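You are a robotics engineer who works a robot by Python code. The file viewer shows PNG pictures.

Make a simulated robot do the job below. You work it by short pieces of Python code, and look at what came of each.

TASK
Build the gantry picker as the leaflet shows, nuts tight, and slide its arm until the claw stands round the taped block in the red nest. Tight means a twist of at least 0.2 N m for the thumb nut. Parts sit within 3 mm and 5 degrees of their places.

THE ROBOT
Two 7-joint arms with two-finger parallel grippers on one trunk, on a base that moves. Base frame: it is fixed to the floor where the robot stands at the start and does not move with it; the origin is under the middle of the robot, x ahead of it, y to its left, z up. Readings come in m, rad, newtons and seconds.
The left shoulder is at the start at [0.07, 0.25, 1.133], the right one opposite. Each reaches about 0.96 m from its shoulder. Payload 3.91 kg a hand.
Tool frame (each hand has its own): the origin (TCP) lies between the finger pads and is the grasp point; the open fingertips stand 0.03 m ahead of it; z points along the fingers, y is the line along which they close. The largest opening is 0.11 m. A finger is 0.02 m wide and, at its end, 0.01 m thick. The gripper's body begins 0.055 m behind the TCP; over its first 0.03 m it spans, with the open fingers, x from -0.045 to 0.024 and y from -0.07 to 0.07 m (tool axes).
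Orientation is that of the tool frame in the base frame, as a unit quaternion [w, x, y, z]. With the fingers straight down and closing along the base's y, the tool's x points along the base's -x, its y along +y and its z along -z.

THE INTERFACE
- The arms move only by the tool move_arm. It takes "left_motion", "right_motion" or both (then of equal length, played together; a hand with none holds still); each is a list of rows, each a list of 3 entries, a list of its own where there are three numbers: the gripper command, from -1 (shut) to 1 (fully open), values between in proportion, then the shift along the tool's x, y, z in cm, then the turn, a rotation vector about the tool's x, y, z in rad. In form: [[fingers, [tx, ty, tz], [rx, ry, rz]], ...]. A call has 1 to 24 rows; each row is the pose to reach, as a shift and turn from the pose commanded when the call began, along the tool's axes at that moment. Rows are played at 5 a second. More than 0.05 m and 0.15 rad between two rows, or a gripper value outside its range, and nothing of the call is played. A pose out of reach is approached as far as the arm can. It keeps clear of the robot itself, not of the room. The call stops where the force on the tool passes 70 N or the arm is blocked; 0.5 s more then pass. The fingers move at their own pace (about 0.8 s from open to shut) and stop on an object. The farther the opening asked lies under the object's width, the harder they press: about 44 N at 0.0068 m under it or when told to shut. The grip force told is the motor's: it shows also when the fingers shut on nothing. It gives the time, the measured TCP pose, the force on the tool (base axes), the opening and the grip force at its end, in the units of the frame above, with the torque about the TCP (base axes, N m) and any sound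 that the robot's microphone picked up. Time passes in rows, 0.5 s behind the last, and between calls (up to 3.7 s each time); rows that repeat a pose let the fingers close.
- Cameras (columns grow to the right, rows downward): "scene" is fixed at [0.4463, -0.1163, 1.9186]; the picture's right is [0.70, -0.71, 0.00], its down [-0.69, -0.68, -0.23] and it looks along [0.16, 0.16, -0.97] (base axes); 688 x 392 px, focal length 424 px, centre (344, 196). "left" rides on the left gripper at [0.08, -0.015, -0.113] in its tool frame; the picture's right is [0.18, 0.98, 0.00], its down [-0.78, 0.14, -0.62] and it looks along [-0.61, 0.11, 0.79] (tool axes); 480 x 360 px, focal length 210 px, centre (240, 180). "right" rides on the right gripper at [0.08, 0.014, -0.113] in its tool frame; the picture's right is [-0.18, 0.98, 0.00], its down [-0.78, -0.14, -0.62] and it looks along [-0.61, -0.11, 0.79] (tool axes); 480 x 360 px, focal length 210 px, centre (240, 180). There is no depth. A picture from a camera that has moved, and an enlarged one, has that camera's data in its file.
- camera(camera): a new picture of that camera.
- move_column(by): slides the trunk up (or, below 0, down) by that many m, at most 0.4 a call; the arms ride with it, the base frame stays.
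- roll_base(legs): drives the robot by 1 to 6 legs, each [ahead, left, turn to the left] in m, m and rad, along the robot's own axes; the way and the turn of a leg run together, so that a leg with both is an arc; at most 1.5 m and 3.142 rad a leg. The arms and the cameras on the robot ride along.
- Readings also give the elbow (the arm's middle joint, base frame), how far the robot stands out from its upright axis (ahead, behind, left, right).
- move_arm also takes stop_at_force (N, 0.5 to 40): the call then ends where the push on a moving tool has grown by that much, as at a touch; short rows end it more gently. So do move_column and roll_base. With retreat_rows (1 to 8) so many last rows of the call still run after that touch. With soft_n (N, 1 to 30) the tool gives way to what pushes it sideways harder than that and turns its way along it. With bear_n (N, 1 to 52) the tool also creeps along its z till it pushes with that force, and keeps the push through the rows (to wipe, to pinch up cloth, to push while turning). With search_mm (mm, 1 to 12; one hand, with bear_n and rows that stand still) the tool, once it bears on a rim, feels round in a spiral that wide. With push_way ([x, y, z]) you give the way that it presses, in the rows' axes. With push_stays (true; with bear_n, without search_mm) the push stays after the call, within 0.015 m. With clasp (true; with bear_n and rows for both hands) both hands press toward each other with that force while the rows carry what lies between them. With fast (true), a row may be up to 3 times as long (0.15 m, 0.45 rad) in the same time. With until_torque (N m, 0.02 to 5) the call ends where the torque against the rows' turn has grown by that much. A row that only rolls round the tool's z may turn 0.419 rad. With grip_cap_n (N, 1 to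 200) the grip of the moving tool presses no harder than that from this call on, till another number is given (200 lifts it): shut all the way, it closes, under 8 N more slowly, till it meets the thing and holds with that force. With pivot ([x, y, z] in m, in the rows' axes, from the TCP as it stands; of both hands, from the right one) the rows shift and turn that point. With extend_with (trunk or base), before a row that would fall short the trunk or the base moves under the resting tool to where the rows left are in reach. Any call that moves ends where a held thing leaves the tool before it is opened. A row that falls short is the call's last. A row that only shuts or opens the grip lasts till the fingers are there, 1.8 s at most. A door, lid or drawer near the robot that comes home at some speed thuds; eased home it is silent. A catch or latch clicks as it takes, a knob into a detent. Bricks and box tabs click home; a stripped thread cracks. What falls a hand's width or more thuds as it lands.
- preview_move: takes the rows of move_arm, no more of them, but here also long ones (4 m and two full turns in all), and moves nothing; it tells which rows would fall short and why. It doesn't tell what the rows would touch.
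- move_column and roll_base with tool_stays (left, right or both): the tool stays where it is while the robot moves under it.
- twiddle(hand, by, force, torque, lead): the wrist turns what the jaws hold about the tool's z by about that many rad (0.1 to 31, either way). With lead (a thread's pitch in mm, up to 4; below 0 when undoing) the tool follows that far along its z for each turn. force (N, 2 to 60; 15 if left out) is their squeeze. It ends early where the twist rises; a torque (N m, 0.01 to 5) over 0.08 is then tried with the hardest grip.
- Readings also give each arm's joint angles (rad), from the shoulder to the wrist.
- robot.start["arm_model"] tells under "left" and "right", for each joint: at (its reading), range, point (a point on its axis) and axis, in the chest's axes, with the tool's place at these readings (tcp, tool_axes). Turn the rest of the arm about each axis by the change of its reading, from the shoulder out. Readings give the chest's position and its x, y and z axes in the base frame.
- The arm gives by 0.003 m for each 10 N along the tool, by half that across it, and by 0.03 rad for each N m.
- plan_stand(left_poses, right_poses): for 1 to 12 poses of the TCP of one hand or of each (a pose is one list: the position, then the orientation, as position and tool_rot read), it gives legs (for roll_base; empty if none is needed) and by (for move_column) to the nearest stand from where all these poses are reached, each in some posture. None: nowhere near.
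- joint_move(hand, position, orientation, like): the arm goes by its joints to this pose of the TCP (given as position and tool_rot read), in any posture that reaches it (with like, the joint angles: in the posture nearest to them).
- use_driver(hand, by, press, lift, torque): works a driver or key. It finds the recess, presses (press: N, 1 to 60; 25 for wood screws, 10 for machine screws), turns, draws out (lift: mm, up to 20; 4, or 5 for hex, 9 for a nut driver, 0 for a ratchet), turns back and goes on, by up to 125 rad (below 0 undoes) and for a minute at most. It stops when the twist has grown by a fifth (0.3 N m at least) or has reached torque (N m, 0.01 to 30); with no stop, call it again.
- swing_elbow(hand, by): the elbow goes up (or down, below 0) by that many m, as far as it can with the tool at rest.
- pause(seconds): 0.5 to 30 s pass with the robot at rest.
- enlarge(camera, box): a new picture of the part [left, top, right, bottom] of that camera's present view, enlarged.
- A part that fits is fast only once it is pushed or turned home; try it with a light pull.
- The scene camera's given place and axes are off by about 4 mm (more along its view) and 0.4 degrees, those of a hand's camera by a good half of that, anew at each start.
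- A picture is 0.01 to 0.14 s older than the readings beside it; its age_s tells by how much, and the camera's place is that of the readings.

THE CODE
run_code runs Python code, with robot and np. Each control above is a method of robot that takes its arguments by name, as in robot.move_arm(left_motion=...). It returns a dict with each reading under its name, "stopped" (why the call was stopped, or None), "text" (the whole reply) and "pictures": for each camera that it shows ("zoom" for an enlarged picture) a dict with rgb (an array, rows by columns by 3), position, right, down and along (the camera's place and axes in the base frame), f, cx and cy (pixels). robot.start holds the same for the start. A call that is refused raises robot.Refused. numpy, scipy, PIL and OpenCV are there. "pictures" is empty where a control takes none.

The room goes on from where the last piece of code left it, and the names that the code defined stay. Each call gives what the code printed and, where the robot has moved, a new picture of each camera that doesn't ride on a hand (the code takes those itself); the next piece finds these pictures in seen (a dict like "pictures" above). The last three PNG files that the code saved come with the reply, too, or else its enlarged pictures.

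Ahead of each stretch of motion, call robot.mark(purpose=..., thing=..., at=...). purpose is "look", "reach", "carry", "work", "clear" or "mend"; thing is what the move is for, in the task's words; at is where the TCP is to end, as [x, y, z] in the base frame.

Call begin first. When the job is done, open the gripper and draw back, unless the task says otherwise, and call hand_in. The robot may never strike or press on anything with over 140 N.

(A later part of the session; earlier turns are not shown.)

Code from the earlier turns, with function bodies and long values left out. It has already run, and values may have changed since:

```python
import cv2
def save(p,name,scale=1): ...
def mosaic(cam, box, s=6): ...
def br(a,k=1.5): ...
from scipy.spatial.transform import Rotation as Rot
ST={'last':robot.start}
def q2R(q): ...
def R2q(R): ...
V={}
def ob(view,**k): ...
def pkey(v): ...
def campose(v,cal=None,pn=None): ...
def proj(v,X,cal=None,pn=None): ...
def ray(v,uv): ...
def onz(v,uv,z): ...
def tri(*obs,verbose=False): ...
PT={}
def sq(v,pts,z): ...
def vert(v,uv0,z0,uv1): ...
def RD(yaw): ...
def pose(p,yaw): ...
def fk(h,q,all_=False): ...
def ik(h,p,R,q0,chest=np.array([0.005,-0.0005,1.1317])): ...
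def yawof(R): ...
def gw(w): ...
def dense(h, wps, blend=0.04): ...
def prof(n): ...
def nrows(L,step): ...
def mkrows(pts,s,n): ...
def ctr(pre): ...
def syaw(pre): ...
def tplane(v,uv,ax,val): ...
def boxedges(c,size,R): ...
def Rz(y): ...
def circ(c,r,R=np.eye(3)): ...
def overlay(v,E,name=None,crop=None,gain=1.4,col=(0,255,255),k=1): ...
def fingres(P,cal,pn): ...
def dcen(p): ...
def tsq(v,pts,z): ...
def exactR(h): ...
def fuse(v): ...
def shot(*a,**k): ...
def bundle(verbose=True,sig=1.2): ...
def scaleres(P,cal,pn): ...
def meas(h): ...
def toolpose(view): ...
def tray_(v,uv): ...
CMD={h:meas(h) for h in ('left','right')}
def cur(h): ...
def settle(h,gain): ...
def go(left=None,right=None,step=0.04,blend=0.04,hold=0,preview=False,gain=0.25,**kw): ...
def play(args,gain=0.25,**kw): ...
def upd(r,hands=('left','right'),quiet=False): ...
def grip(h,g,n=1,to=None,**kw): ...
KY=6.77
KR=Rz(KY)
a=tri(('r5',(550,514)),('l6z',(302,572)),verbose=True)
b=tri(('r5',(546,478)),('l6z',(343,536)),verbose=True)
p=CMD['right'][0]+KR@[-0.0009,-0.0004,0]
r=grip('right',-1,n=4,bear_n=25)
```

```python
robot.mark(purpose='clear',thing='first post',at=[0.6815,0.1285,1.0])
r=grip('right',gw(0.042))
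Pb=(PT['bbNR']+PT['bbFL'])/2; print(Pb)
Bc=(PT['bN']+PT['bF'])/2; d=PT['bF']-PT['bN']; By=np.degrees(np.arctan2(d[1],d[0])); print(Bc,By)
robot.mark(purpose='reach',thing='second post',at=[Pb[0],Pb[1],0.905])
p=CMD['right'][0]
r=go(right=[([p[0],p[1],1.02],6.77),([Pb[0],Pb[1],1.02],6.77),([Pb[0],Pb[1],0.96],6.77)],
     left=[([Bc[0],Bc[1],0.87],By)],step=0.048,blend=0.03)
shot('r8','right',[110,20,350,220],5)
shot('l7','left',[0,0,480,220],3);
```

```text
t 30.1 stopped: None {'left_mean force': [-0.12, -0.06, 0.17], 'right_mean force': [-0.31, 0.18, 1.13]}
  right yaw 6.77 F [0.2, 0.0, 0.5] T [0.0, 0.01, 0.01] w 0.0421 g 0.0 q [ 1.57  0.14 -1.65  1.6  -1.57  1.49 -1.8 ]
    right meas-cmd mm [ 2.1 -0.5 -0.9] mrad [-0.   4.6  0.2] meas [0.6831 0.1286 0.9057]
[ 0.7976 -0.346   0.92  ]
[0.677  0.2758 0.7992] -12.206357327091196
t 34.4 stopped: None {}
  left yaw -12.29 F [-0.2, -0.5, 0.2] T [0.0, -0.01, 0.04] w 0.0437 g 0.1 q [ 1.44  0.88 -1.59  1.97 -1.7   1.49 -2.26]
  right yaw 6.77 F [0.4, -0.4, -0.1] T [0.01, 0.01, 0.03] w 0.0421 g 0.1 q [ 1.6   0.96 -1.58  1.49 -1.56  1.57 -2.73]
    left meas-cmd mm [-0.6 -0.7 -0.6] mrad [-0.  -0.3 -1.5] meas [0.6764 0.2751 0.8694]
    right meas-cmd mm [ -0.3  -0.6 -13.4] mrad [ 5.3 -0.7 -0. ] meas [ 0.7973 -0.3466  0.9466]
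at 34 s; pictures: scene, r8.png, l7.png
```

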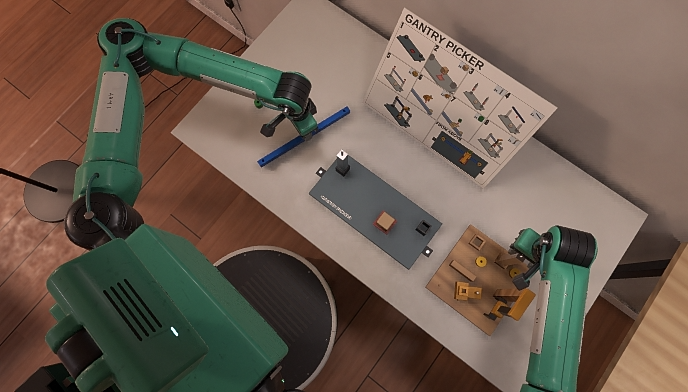

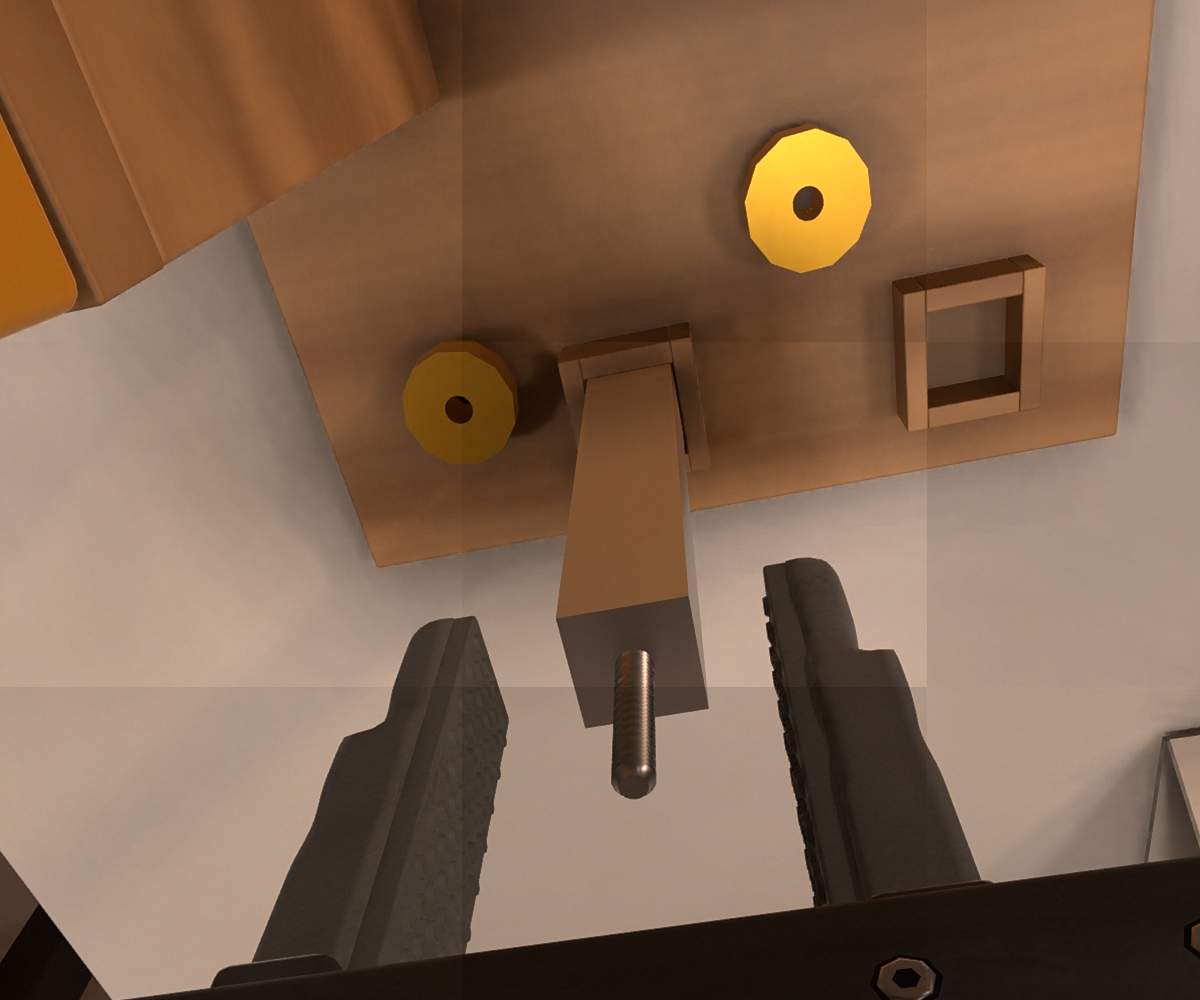

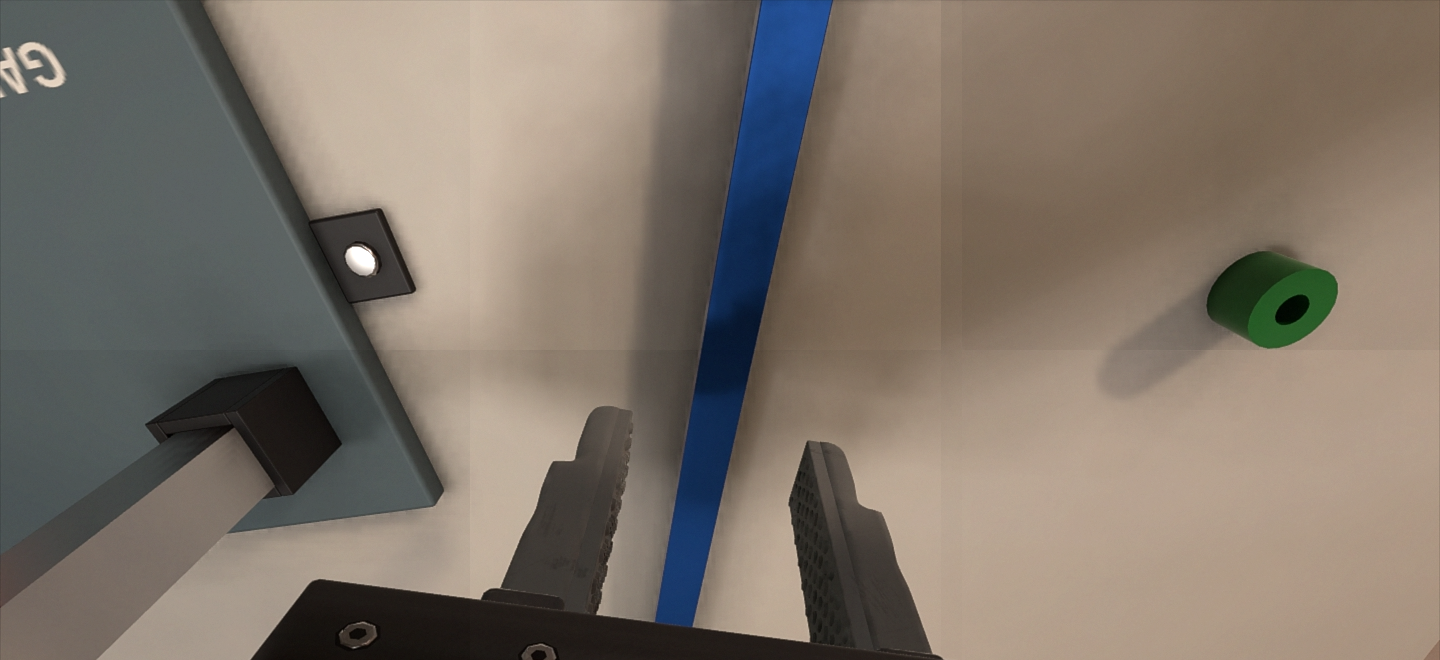

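```python
def settle(h,gain):
    p,R=meas(h); cp,cR=CMD[h]; e=Rot.from_matrix(R@cR.T).as_rotvec()
    print('   ',h,'meas-cmd mm',((p-cp)*1e3).round(1),'mrad',(e*1e3).round(1),'meas',p)
    gp=gr=gain
    if gain>0:
        gp=np.where(abs(p-cp)>.0015,1,gain); gr=np.where(abs(e)>.0035,1,gain)
    CMD[h]=(cp+gp*(p-cp),Rot.from_rotvec(gr*e).as_matrix()@cR)
ob('r8',nut1=(808,203),nut2=(459,409),bbNR=(556,619),bbNL=(688,597),bbFL=(709,708),tFL=(1116,435),tFR=(378,568),btip=(633,785))
ob('l7',green=(1292,309),scL=(361,260),LNR=(146,425),LNL=(237,411),LFL=(292,495),pFL=(434,507))
bundle(); CMD['right']=toolpose('r8')
Pb=sq('r8',[(556,619),(688,597),(709,708),(585,728)],PT['bbNR'][2]).mean(0)
r=go(right=[([Pb[0],Pb[1]+0.0003,0.905],6.77)],step=0.02)
r=grip('right',-1)
SR=ctr('R'); print(SR,ctr('L'))
robot.mark(purpose='carry',thing='second post',at=[SR[0],SR[1],0.906])
p=CMD['right'][0]; t=SR+KR@[-0.0007,-0.0003,0]
r=go(right=[([p[0],p[1],0.97],6.77),([t[0],t[1],0.97],6.77),([t[0],t[1],0.943],6.77)],step=0.04,blend=0.03)
shot('r9','right',[170,50,290,130],10,gain=2);
```

```text
scene [ 1.8655 -3.5242 -4.5145  0.7228 -6.5343  2.7241]
left [ 0.6445 -1.1998 -3.6942  4.9816  4.2211 -3.7181]
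right [ 3.2469  0.2531 -0.1093  1.8594 -1.7593  3.498 ]
c [ 0.798  -0.3461  0.9198] len [19.8946 19.7119 20.1066 19.8535] ang [  96.5329    7.2624  -83.0593 -173.3533]
t 35.5 stopped: None {}
  right yaw 6.77 F [-0.1, 0.9, -0.3] T [-0.01, 0.0, 0.0] w 0.0421 g 0.1 q [ 1.53  0.96 -1.6   1.48 -1.59  1.5  -2.73]
    right meas-cmd mm [ 0.7 -1.4  0.3] mrad [ 4.6 -0.7 -0.3] meas [ 0.7987 -0.3472  0.9053]
t 36.3 stopped: None {'left_mean force': [-0.04, -0.08, -0.08], 'right_mean force': [0.03, 0.02, 0.06]}
  right yaw 6.77 F [0.0, -0.3, 0.5] T [-0.02, -0.04, 0.0] w 0.0192 g 43.9 q [ 1.53  0.96 -1.6   1.48 -1.58  1.5  -2.73]
    right meas-cmd mm [ 0.5 -1.1  0.2] mrad [ 0.4 -0.4 -0.1] meas [ 0.7987 -0.3472  0.9053]
[ 0.7147 -0.1396  0.8233] [0.6823 0.1286 0.8232]
t 38.9 stopped: None {}
  right yaw 6.77 F [0.1, 0.1, -0.7] T [-0.01, -0.04, -0.02] w 0.0192 g 43.6 q [ 1.6   0.75 -1.6   1.85 -1.56  1.56 -2.16]
    right meas-cmd mm [ 0.   0.4 -0.3] mrad [-7.8  1.6  0.9] meas [ 0.714  -0.1396  0.9427]
at 39 s; pictures: scene, r9.png
```

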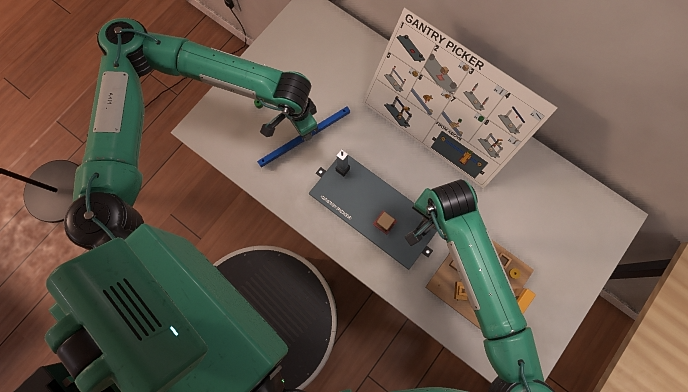

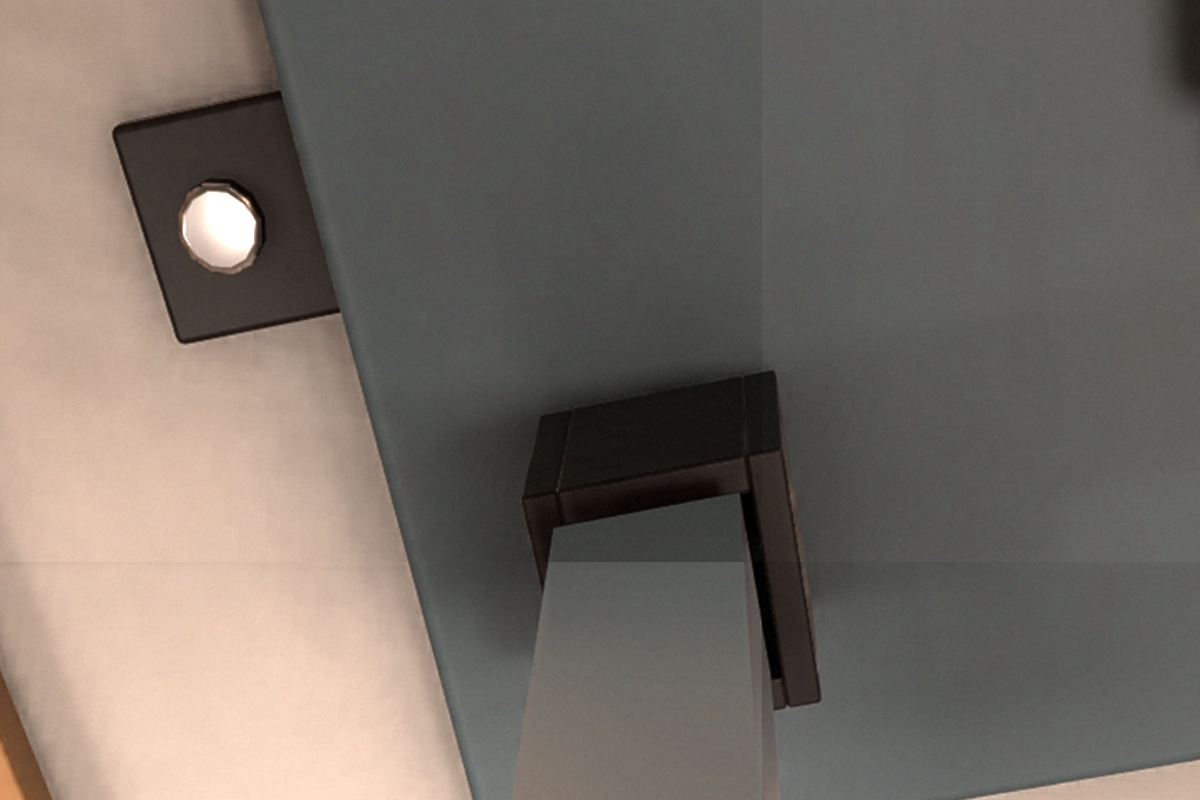

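```python
shot('r9b','right',[170,70,310,220],5,gain=2)
ob('r9',RNR=(522,498),RNL=(782,448),RFL=(821,702),scR=(220,228))
bundle()
for v,a,b in (('r5',(363,548),(550,514)),('r9',(552,528),(741,493))):
    print(v,tplane(v,a,2,.1124)*1e3,tplane(v,b,2,.1124)*1e3)
print(tplane('r6',(225,534),2,-.015)*1e3,tplane('r6',(394,509),2,-.015)*1e3)
tp,tR=toolpose('r9'); print(tp,tR[:,2],CMD['right'][0],CMD['right'][1][:,2]); print(toolpose('r5')[1][:,2])
for a in [(552,528),(741,493)]: print(KR.T@(onz('r9',a,tp[2]-.1124)-ctr('R'))*1e3)
```

```text
scene [ 1.8479 -3.5096 -4.5147  0.7198 -6.502   2.73  ]
left [ 0.6375 -1.2101 -3.696   4.9378  4.2085 -3.7261]
right [ 3.2666  0.2621 -0.1159  1.8957 -1.8348  3.5599]
r5 [  9.517   -9.6841 112.4   ] [  9.377   10.5207 112.4   ]
r9 [ 11.7796 -10.3652 112.4   ] [ 11.6813   9.9544 112.4   ]
[  9.3966 -10.0222 -15.    ] [  9.3182  10.0442 -15.    ]
[ 0.714  -0.1394  0.9427] [-0.0016 -0.0076 -1.    ] [ 0.714  -0.1399  0.9429] [-0.0004 -0.0078 -1.    ]
[-0.0016 -0.0002 -1.    ]
[-12.6082 -10.9228   7.0598]
[-12.5704   9.4123   7.0598]
at 39 s; pictures: r9b.png
```

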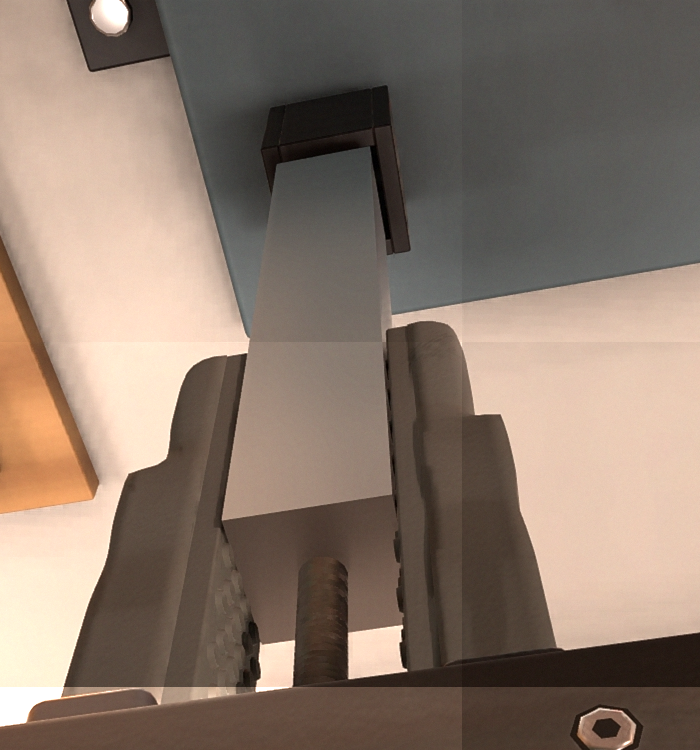

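```python
top=(tplane('r9b',(222,520),2,-.0145)+tplane('r9b',(391,495),2,-.0145))/2-[.01,0,0]
foot=(tplane('r9',(552,528),2,.1129)+tplane('r9',(741,493),2,.1129))/2-[.01,0,0]
print(top,foot)
tp,tR=toolpose('r9'); ax=tR@(foot-top); ax/=np.linalg.norm(ax)
D=Rot.from_rotvec(np.cross(ax,[0,0,-1])*0.8).as_matrix()
f=tp+D@tR@foot; dp=ctr('R')-f; dp[2]=0; print(ax,dp)
p=CMD['right'][0]+dp; Rn=D@CMD['right'][1]
r=go(right=[([p[0],p[1],0.9405],Rn),([p[0],p[1],0.895],)],step=0.005,blend=0.001,stop_at_force=18)
shot('r10','right',[170,70,310,220],5,gain=2);
```

```text
[ 0.001  -0.     -0.0145] [ 0.0016 -0.0002  0.1129]
[-0.0057 -0.0099 -0.9999] [0.0018 0.0002 0.    ]
t 41.8 stopped: stopped in row 12 (right hand): the force on the tool changed by as much as was asked; the commanded pose now lies on the row's line, as far along as the tool got {'stopped in row 12 (right hand)': "the force on the tool changed by as much as was asked; the commanded pose now lies on the row's line, as far along as the tool got"}
  right yaw 7.00 F [-3.5, -1.6, 1.9] T [-0.06, 0.28, -0.01] w 0.0192 g 44.0 q [ 1.54  0.74 -1.62  1.83 -1.61  1.52 -2.17]
    right meas-cmd mm [ 0.7  0.8 11.8] mrad [-0.8 11.   2.5] meas [ 0.7166 -0.1389  0.9068]
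at 42 s; pictures: scene, r10.png
```

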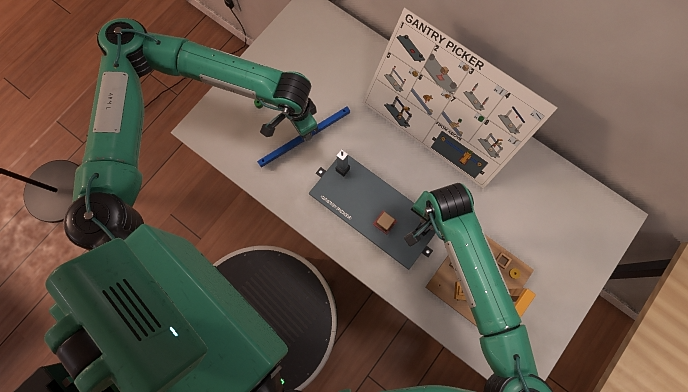

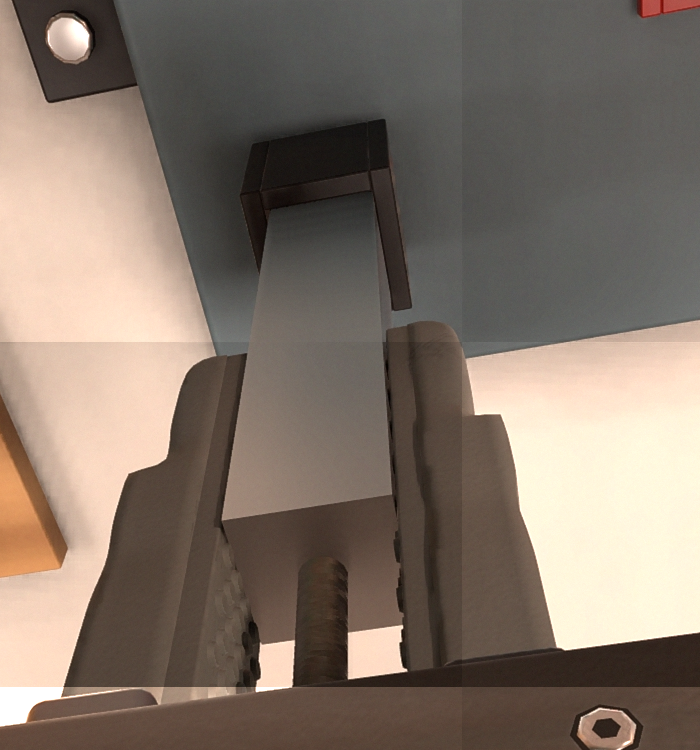

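```python
robot.mark(purpose='clear',thing='second post',at=[0.716,-0.139,1.0])
r=grip('right',gw(0.046)); settle('right',1)
N1=PT['nut1']; print(N1)
robot.mark(purpose='reach',thing='first thumb nut',at=[N1[0],N1[1],0.826])
p=CMD['right'][0]
r=go(right=[([p[0],p[1],1.015],6.77),([N1[0],N1[1]+0.01,1.015],6.77),([N1[0],N1[1]+0.005,0.96],6.77)],step=0.045,blend=0.03)
shot('s4','scene',[320,135,450,245],10)
shot('r11','right',[0,0,480,220],3)
shot('s4b','scene',[430,180,570,330],7);
```

```text
t 43.4 stopped: None {'left_mean force': [0.0, -0.13, 0.11], 'right_mean force': [-0.42, 0.35, -0.11]}
  right yaw 6.77 F [0.0, 0.6, -1.0] T [0.05, 0.04, 0.02] w 0.0464 g 0.2 q [ 1.54  0.75 -1.61  1.84 -1.61  1.5  -2.17]
    right meas-cmd mm [-0.5 -0.1 -0.5] mrad [  6.2 -13.3  -1.6] meas [ 0.7161 -0.139   0.9063]
    right meas-cmd mm [-0.5 -0.1 -0.5] mrad [  6.2 -13.3  -1.6] meas [ 0.7161 -0.139   0.9063]
[ 0.7547 -0.3063  0.8052]
t 46.4 stopped: None {}
  right yaw 7.00 F [-0.9, -1.3, -0.7] T [-0.01, 0.0, 0.05] w 0.0464 g 0.1 q [ 1.6   0.99 -1.55  1.68 -1.55  1.61 -2.57]
    right meas-cmd mm [ 1.2 -1.9  1. ] mrad [-2.4  1.8  2.5] meas [ 0.7559 -0.3032  0.961 ]
at 46 s; pictures: scene, s4.png, r11.png, s4b.png
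```

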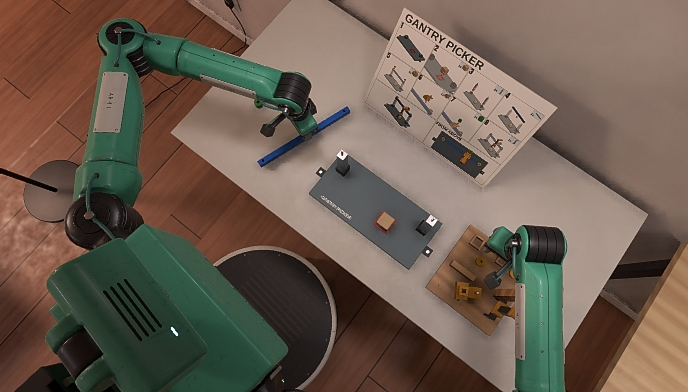

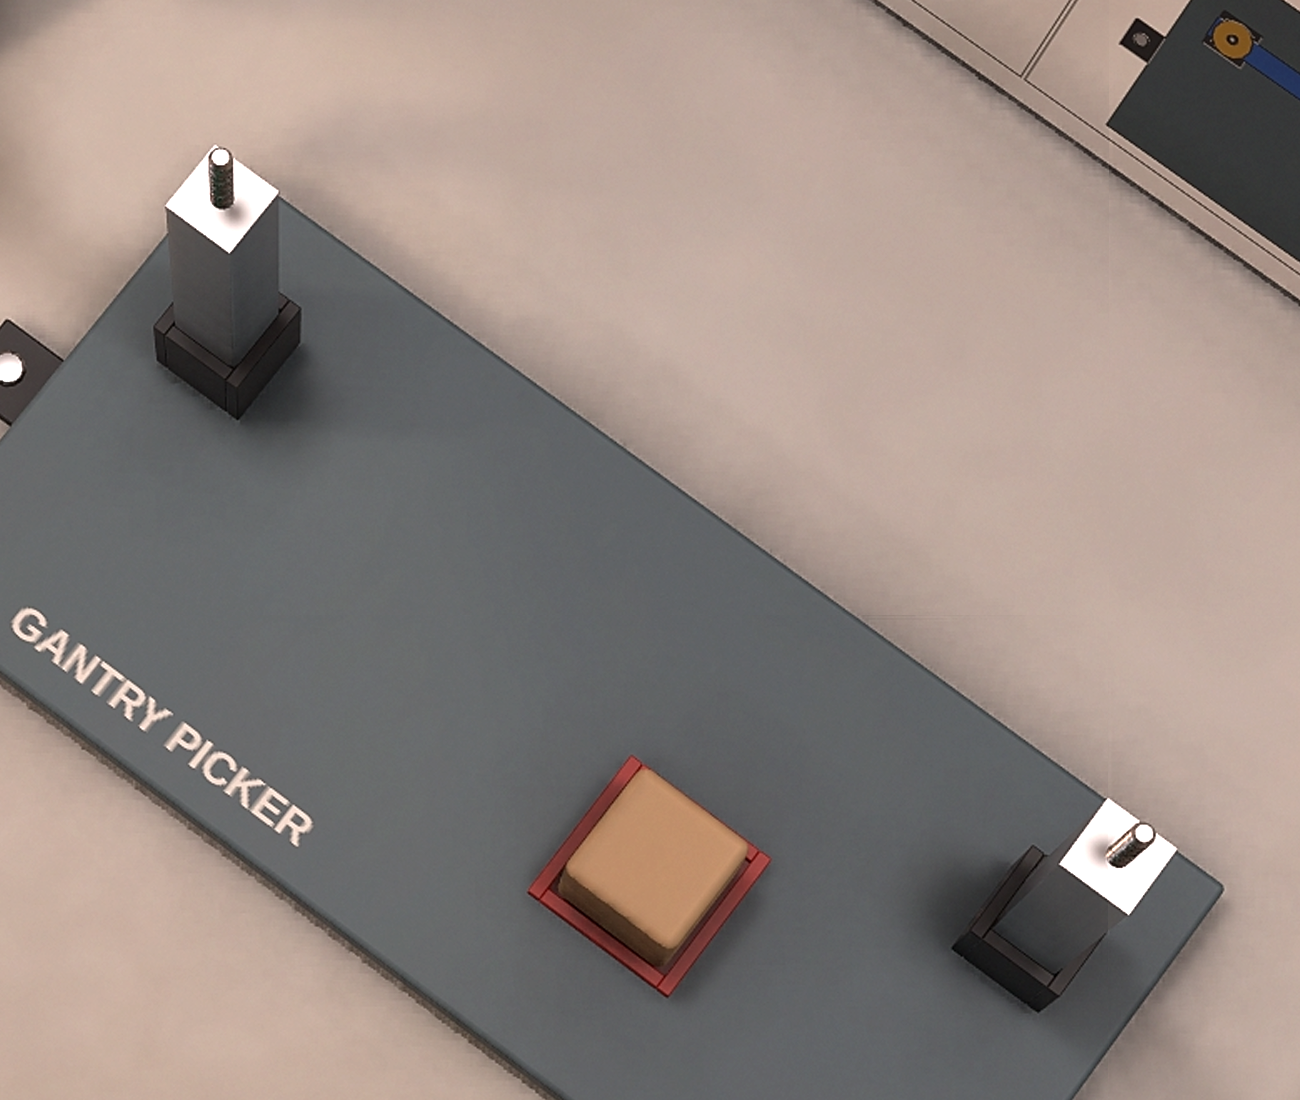

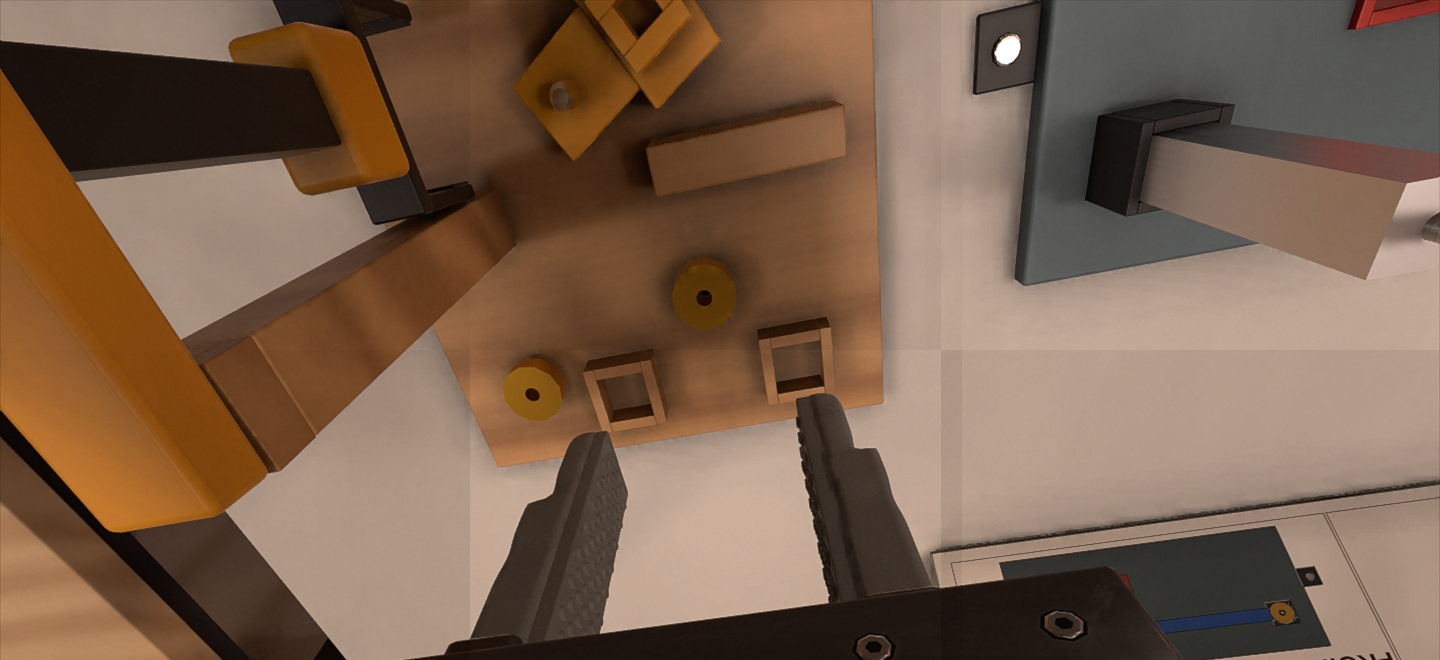

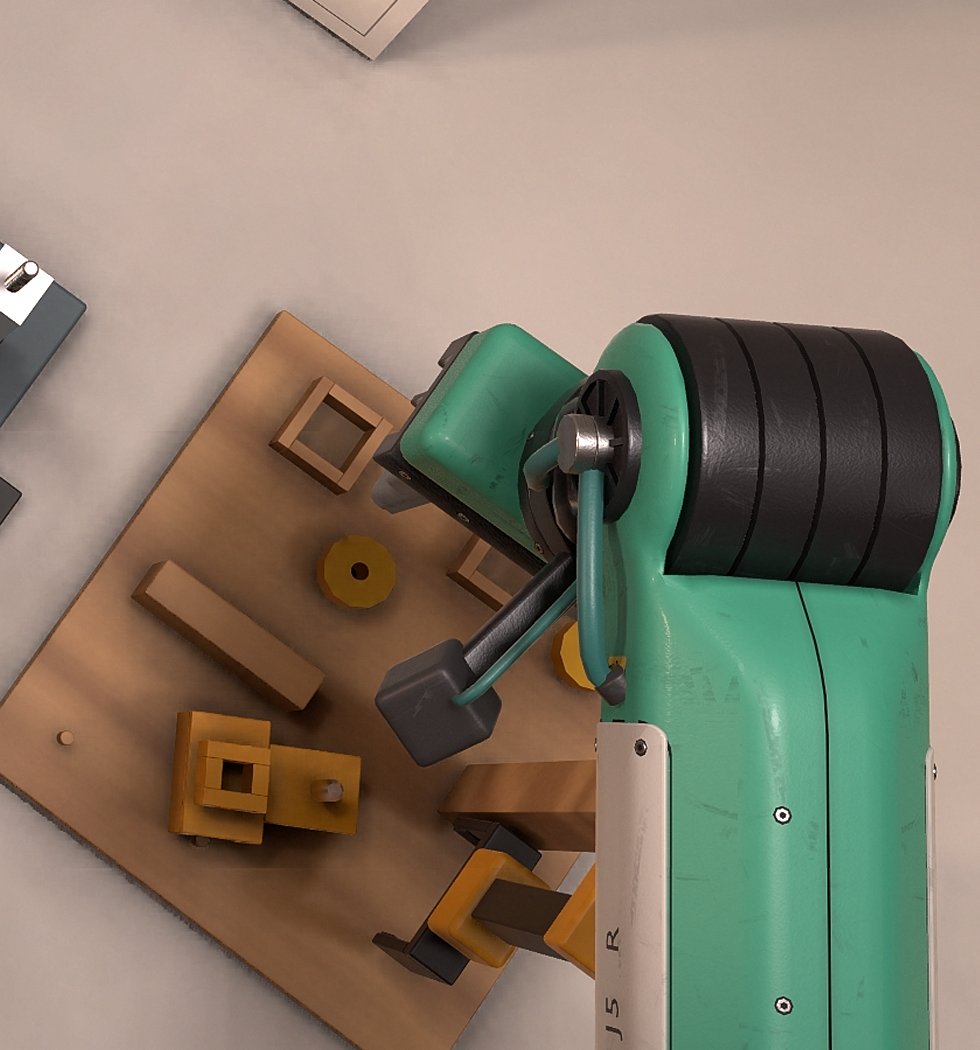

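```python
ob('r11',nut1=(704,297.5),nut2=(532,394.5),scR=(1007,49),tFL=(884,403),tFR=(499,467),pFR=(1023,286),ctL=(574,161),ctR=(513,89),crFL=(657,109),cFL=(637,73),RNR=(1143,123),RNL=(1235,104),RFR=(1126,216),
   qNR=(1406,182),qFR=(1367,279))
ob('s4',qNR=(1130,914),qFR=(1177,849))
bundle()
print(PT['qNR'],PT['qFR'])
zt=0.9215
sq('s4',[(166,207),(216,146),(279,191),(229,253)],zt); sq('s4',[(1060,863),(1108,798),(1177,849),(1130,914)],zt)
TL=onz('s4',(220,157),0.9505); TR=onz('s4',(1144,832),0.9505); print(TL,TR,np.linalg.norm(TL-TR),ctr('L'),ctr('R'),np.degrees(np.arctan2(*(TL-TR)[1::-1])))
print('bar NR',tri(('s_tray',(1029,1060)),('r1a',(55,776)),verbose=True))
print('bar NL',tri(('s_tray',(940,995)),('r1a',(137,756)),verbose=True))
print('bar FL',tri(('s_tray',(1125,733)),('r11',(108,535)),verbose=True))
print('stand',vert('r11',(516,243),0.79,(316,436)),vert('r11',(516,243),0.79,(278,471)),onz('r11',(490,187),0.79))
print(PT['bN'],PT['bF'],PT['nut1'],PT['nut2'])
print('beam edges',onz('l7',(762,0),0.7992),onz('l7',(832,0),0.7992),onz('l7',(656,621),0.7992),onz('l7',(692,626),0.7992))
print(ST['last']['right_elbow'],ST['last']['left_elbow'])
# nut outlines
def nutfit(v,c,z,thr):
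    im=V[v]['rgb'].astype(float); t=np.radians(np.arange(0,360,1.)); rr=np.arange(0.009,0.0155,0.00005)
    X=c+np.stack([np.outer(np.cos(t),rr),np.outer(np.sin(t),rr),np.zeros((360,len(rr)))],-1); uv=proj(v,X)-.5
    S=cv2.remap(im.astype(np.float32),uv[...,0].astype(np.float32),uv[...,1].astype(np.float32),cv2.INTER_LINEAR)
    d=np.linalg.norm(S-S[:,:20].mean(1,keepdims=True),axis=2); R=rr[(d>thr).argmax(1)]
    h=(R*np.exp(12j*t)).mean(); print('r',R.mean(),'vertex at deg',np.degrees(np.angle(h))/12,'amp',abs(h),'c off',2*(R*np.exp(1j*t)).mean())
nutfit('r8',PT['nut1'],0,40); nutfit('r8',PT['nut2'],0,14); nutfit('s_tray',PT['nut1'],0,30); nutfit('s_tray',PT['nut2'],0,20);nutfit('r2',PT['nut2'],0,30)
```

```text
scene [ 1.4232 -3.5098 -4.5884  0.7188 -6.1013  2.577 ]
left [ 0.6282 -1.2088 -3.7207  4.8746  4.1992 -3.8247]
right [ 3.3241  0.2403 -0.0997  1.8081 -2.1292  3.6329]
[ 0.7058 -0.1509  0.922 ] [ 0.7255 -0.1484  0.9223]
c [0.6824 0.129  0.9215] len [20.1565 19.5987 20.3093 19.6909] ang [   6.6148  -82.513  -173.1203   97.0391]
c [ 0.7147 -0.1397  0.9215] len [19.9193 20.1611 19.7172 20.2804] ang [   6.8105  -83.4671 -172.8429   97.1064]
[0.6828 0.1299 0.9505] [ 0.7153 -0.1394  0.9505] 0.2712115873905317 [0.6823 0.1286 0.8233] [ 0.7147 -0.1396  0.8233] 96.88167930039167
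miss mm [np.float64(0.28), np.float64(0.28)]
bar NR [ 0.6653 -0.4127  0.9826]
miss mm [np.float64(0.36), np.float64(0.36)]
bar NL [ 0.6614 -0.3893  0.9874]
miss mm [np.float64(2.39), np.float64(2.39)]
bar FL [ 0.7224 -0.3779  1.0082]
stand (array([ 0.7322, -0.384 ,  0.79  ]), array([ 0.7331, -0.3834,  0.9563])) (array([ 0.7322, -0.384 ,  0.79  ]), array([ 0.733 , -0.3835,  0.9704])) [ 0.7112 -0.3889  0.79  ]
[0.5451 0.3043 0.7993] [0.809  0.2473 0.7993] [ 0.7548 -0.3064  0.8052] [ 0.7928 -0.3884  0.8053]
beam edges [0.5822 0.2884 0.7992] [0.5827 0.3041 0.7992] [0.7765 0.2467 0.7992] [0.7799 0.2614 0.7992]
[0.4586, -0.525, 1.1368] [0.4888, 0.5923, 1.0922]
r 0.013208194444444417 vertex at deg -5.164711525979268 amp 8.987761963553028e-05 c off (0.00011403759528978862-7.869340595823004e-08j)
r 0.013259583333333307 vertex at deg 12.200978401187557 amp 8.83561842598817e-05 c off (-8.938693853369946e-05+9.093837871992299e-05j)
r 0.01316458333333331 vertex at deg -5.079640516015528 amp 8.920854616264663e-05 c off (0.0002555837637613819-0.0005253234700292462j)
r 0.013169999999999975 vertex at deg 12.153505074467704 amp 8.305612711034983e-05 c off (0.0003366199698078005-0.0006922057371721852j)
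r 0.013344444444444417 vertex at deg 12.276446993298714 amp 9.236733994652745e-05 c off (0.00018820240420384536-2.0829032057359222e-05j)
at 46 s; pictures: none, as the robot has not moved
```

```python
print('nut side',vert('r0t',(772,645),0.8052,(771,619)),vert('r1a',(757,618),0.8052,(760,603)))
robot.mark(purpose='reach',thing='first thumb nut',at=[N1[0],N1[1],0.826])
r=upd(robot.move_column(by=0.2,tool_stays='both'))
for h in ('left','right'): settle(h,1)
print(r['right_elbow'],r['left_elbow'],r['chest position'])
```

```text
nut side (array([ 0.7419, -0.3038,  0.8052]), array([ 0.7418, -0.3043,  0.7949])) (array([ 0.7418, -0.3026,  0.8052]), array([ 0.7416, -0.3029,  0.7951]))
t 49.9 stopped: None {}
  left yaw -12.29 F [-0.4, -0.6, 0.1] T [-0.01, -0.03, -0.03] w 0.0437 g 0.1 q [ 1.16  0.77 -1.74  1.74 -1.96  1.19 -2.29]
  right yaw 7.00 F [0.6, 0.7, 0.1] T [0.02, 0.01, -0.01] w 0.0464 g 0.0 q [ 1.33  0.92 -1.69  1.57 -1.72  1.26 -2.58]
    left meas-cmd mm [-0.3 -1.2 -0.4] mrad [ 0.9  0.1 -0.8] meas [0.6766 0.2744 0.8694]
    right meas-cmd mm [ 0.9  0.4 -1.8] mrad [-1.3  2.9  2. ] meas [ 0.7559 -0.3028  0.9585]
[0.4653, -0.5076, 1.2668] [0.4914, 0.5608, 1.2032] [0.1526, 0.0478, 1.3305]
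at 50 s; pictures: scene
```

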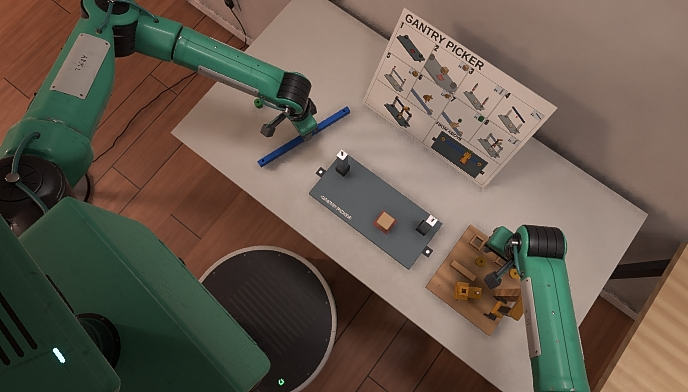

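```python
Bc=(PT['bN']+PT['bF'])/2; N1=PT['nut1']
robot.mark(purpose='reach',thing='beam and first thumb nut',at=[Bc[0],Bc[1],0.8135])
r=go(left=[([Bc[0],Bc[1]+0.0005,0.8135],-12.2)],right=[([N1[0],N1[1],0.9],9.9),([N1[0],N1[1],0.8275],9.9)],step=0.03)
print(r['right_elbow'])
shot('r12','right',[160,90,320,220],6)
shot('l8','left',[160,0,340,220],4);
```

```text
t 51.6 stopped: None {}
  left yaw -12.29 F [1.3, 0.6, -0.6] T [-0.02, 0.02, 0.0] w 0.0437 g 0.1 q [ 1.08  0.72 -1.76  1.62 -2.01  1.1  -2.32]
  right yaw 9.52 F [-0.9, -1.0, -0.6] T [0.01, -0.01, -0.01] w 0.0464 g 0.0 q [ 1.14  0.81 -1.73  1.36 -1.79  1.06 -2.68]
    left meas-cmd mm [0.7 0.8 0.2] mrad [ 0.3 -0.4 -2.4] meas [0.6778 0.2771 0.8137]
    right meas-cmd mm [ 1.6 -0.2  1.3] mrad [-5.4 -1.1 -8.2] meas [ 0.7564 -0.3066  0.8288]
[0.4795, -0.4817, 1.2065]
at 52 s; pictures: scene, r12.png, l8.png
```

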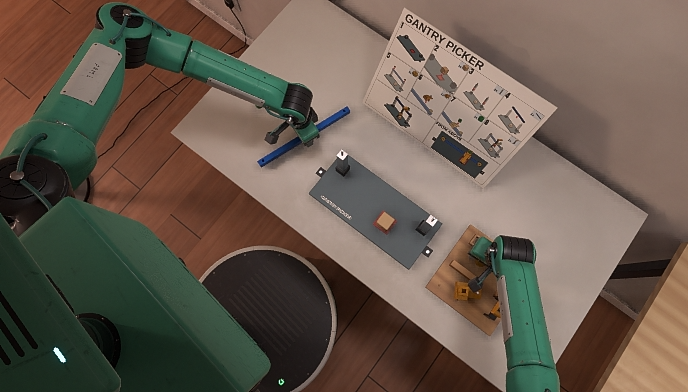

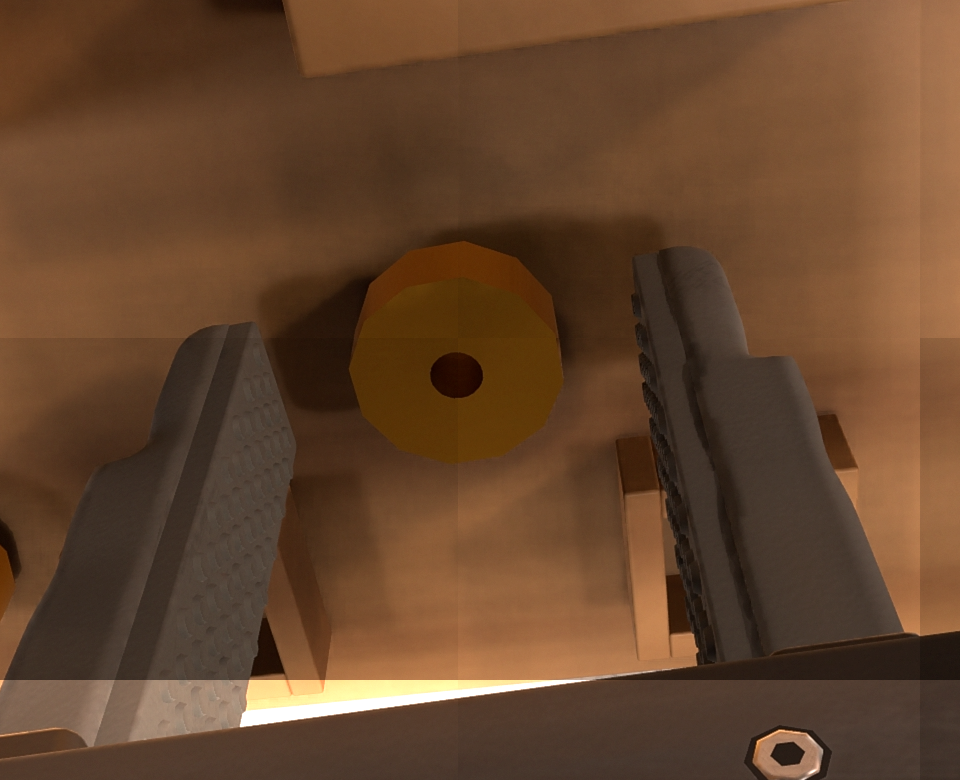

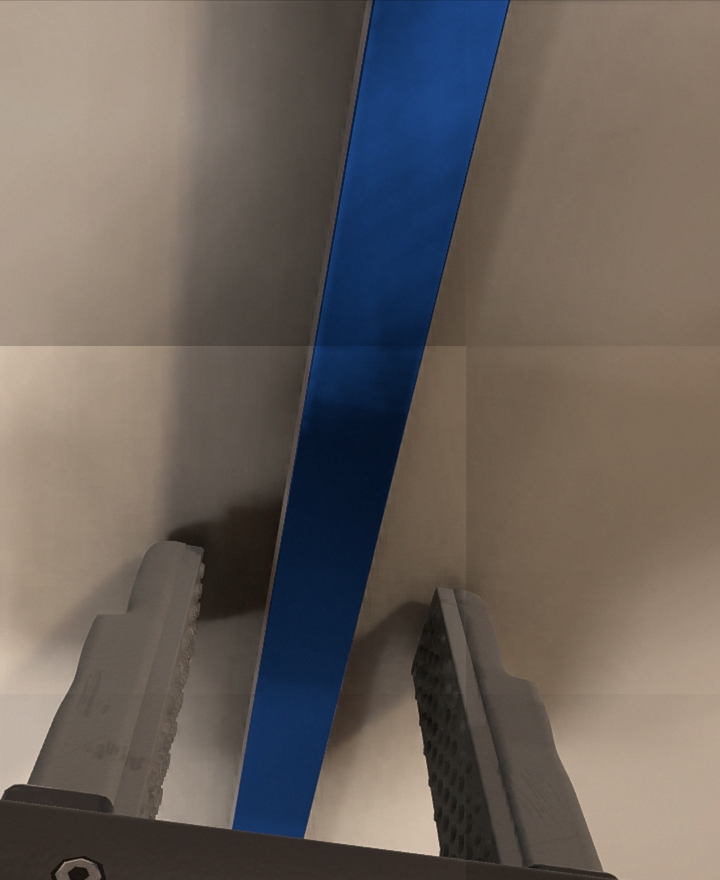

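```python
ob('r12',nut1=(456.5,374.5),hbNR=(623,493),hbFR=(638,660),hbNL=(858,468),haFL=(323,692),wFR=(302,77))
ob('r8',hbNR=(904,294),hbFR=(909,431),hbNL=(1045,266))
ob('r11',haFL=(664,423),wFR=(655,196))
bundle()
tp,tR=toolpose('r12'); print(tp,tR[:,2],CMD['right'][0],CMD['right'][1][:,2],PT['nut1'])
print(tR.T@(PT['nut1']-tp))
print(tplane('r12',(252,321),2,.03),tplane('r12',(297,445),2,.03),tplane('r12',(633,256),2,.03))
a,b=tplane('r12',(349,371),2,.0235),tplane('r12',(564,378),2,.0235); print(a,b,np.linalg.norm(a-b))
print(vert('r12',(460,277),PT['nut1'][2],(464,241)))
for uv in [(372,2),(509,2),(239,828),(304,836)]: print(tplane('l8',uv,2,.0143))
print(tplane('l8',(204,548),2,.03),tplane('l8',(438,588),2,.03),tplane('l8',(411,668),2,.03))
```

```text
scene [ 1.2129 -3.3662 -4.6349  0.8602 -5.8944  2.425 ]
left [ 0.613  -1.2101 -3.7124  4.8413  4.2711 -3.8954]
right [ 3.3244  0.1901 -0.1139  1.5332 -2.0957  3.4773]
[ 0.7561 -0.3066  0.8289] [ 0.0009 -0.0054 -1.    ] [ 0.7564 -0.3064  0.8278] [ 0.0003 -0.0054 -1.    ] [ 0.7549 -0.3064  0.8052]
[0.0011 0.0005 0.0237]
[ 0.0099 -0.0244  0.03  ] [-0.0093 -0.0238  0.03  ] [0.01   0.0242 0.03  ]
[ 0.0042 -0.0126  0.0235] [-0.0017  0.0136  0.0235] 0.026878122562214002
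(array([ 0.7416, -0.3056,  0.8052]), array([ 0.7417, -0.3053,  0.7951]))
[ 0.0911 -0.0096  0.0143]
[0.094  0.0063 0.0143]
[-0.0471 -0.0078  0.0143]
[-0.047   0.0065  0.0143]
[ 0.0096 -0.0228  0.03  ] [0.0095 0.0229 0.03  ] [-0.0098  0.0224  0.03  ]
at 52 s; pictures: none, as the robot has not moved
```

```python
CMD['right']=toolpose('r12')
def row(h,p,R,g):
    p0,R0=CMD[h]; R=R0 if R is None else (RD(R) if np.isscalar(R) else R); p=p0 if p is None else np.array(p)
    return [float(g),[float(x) for x in R0.T@(p-p0)*100],[float(x) for x in Rot.from_matrix(R0.T@R).as_rotvec()]]
N1=PT['nut1']
rr=row('right',[N1[0],N1[1],0.8275],9.9,-1)
r=play({'right_motion':[[gw(0.04)]+rr[1:]]+[rr]*4,'left_motion':[row('left',None,None,-1)]*5},0,grip_cap_n=200)
shot('r13','right',[160,90,320,220],6,show=False); shot('l9','left',[160,0,340,220],4,show=False)
if 0.012<r['left_gripper_width']<0.018 and 0.022<r['right_gripper_width']<0.028:
    M=(TL+TR)/2
    robot.mark(purpose='carry',thing='beam',at=[M[0],M[1],0.956])
    p=CMD['left'][0]
    wl=[([p[0],p[1],0.95],-12.2),([p[0],p[1]-0.02,1.02],0),([M[0],M[1],1.02],96.88),([M[0],M[1],0.992],96.88)]
    wr=[([N1[0],N1[1],1.0],9.9),([0.745,-0.285,1.05],15)]
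    go(left=wl,right=wr,step=0.045,blend=0.03,preview=True)
    r=go(left=wl,right=wr,step=0.045,blend=0.03)
    shot('s5','scene',[320,135,450,245],10)
    shot('r14','right',[160,0,480,220],4)
    shot('l10','left',[160,0,340,220],4)
```

```text
t 52.9 stopped: None {'left_mean force': [0.1, 0.06, 0.6], 'right_mean force': [0.12, -0.04, 1.02]}
  right yaw 10.10 F [0.4, 0.3, 0.0] T [-0.02, -0.02, 0.02] w 0.0243 g 43.9 q [ 1.14  0.82 -1.72  1.36 -1.79  1.05 -2.69]
  left yaw -12.29 F [0.0, -0.2, 0.2] T [0.06, 0.18, -0.07] w 0.0152 g 44.1 q [ 1.08  0.72 -1.76  1.62 -2.01  1.1  -2.32]
    right meas-cmd mm [-0.2  0.3  1.3] mrad [ 4.7 -0.5  0.4] meas [ 0.7547 -0.3061  0.8288]
    left meas-cmd mm [0.8 0.4 0.2] mrad [ 0.5  0.3 -1.8] meas [0.678  0.2768 0.8138]
20 every row is in reach
t 58.1 stopped: None {}
  left yaw 96.65 F [-1.0, 0.0, -1.4] T [0.01, -0.01, -0.02] w 0.0152 g 43.4 q [ 1.23  0.19 -1.52  1.54 -1.91  1.54 -0.11]
  right yaw 14.95 F [0.1, -0.4, -1.1] T [-0.01, -0.01, 0.01] w 0.0243 g 43.6 q [ 1.44  0.97 -1.62  1.72 -1.66  1.42 -2.65]
    left meas-cmd mm [0.1 2.4 0.4] mrad [-0.1 -1.3 -4.3] meas [ 0.6991 -0.0024  0.9924]
    right meas-cmd mm [-1.4 -1.3 -0.5] mrad [ 8.   0.6 -1. ] meas [ 0.7436 -0.2863  1.0495]
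at 58 s; pictures: scene, s5.png, r14.png, l10.png
```

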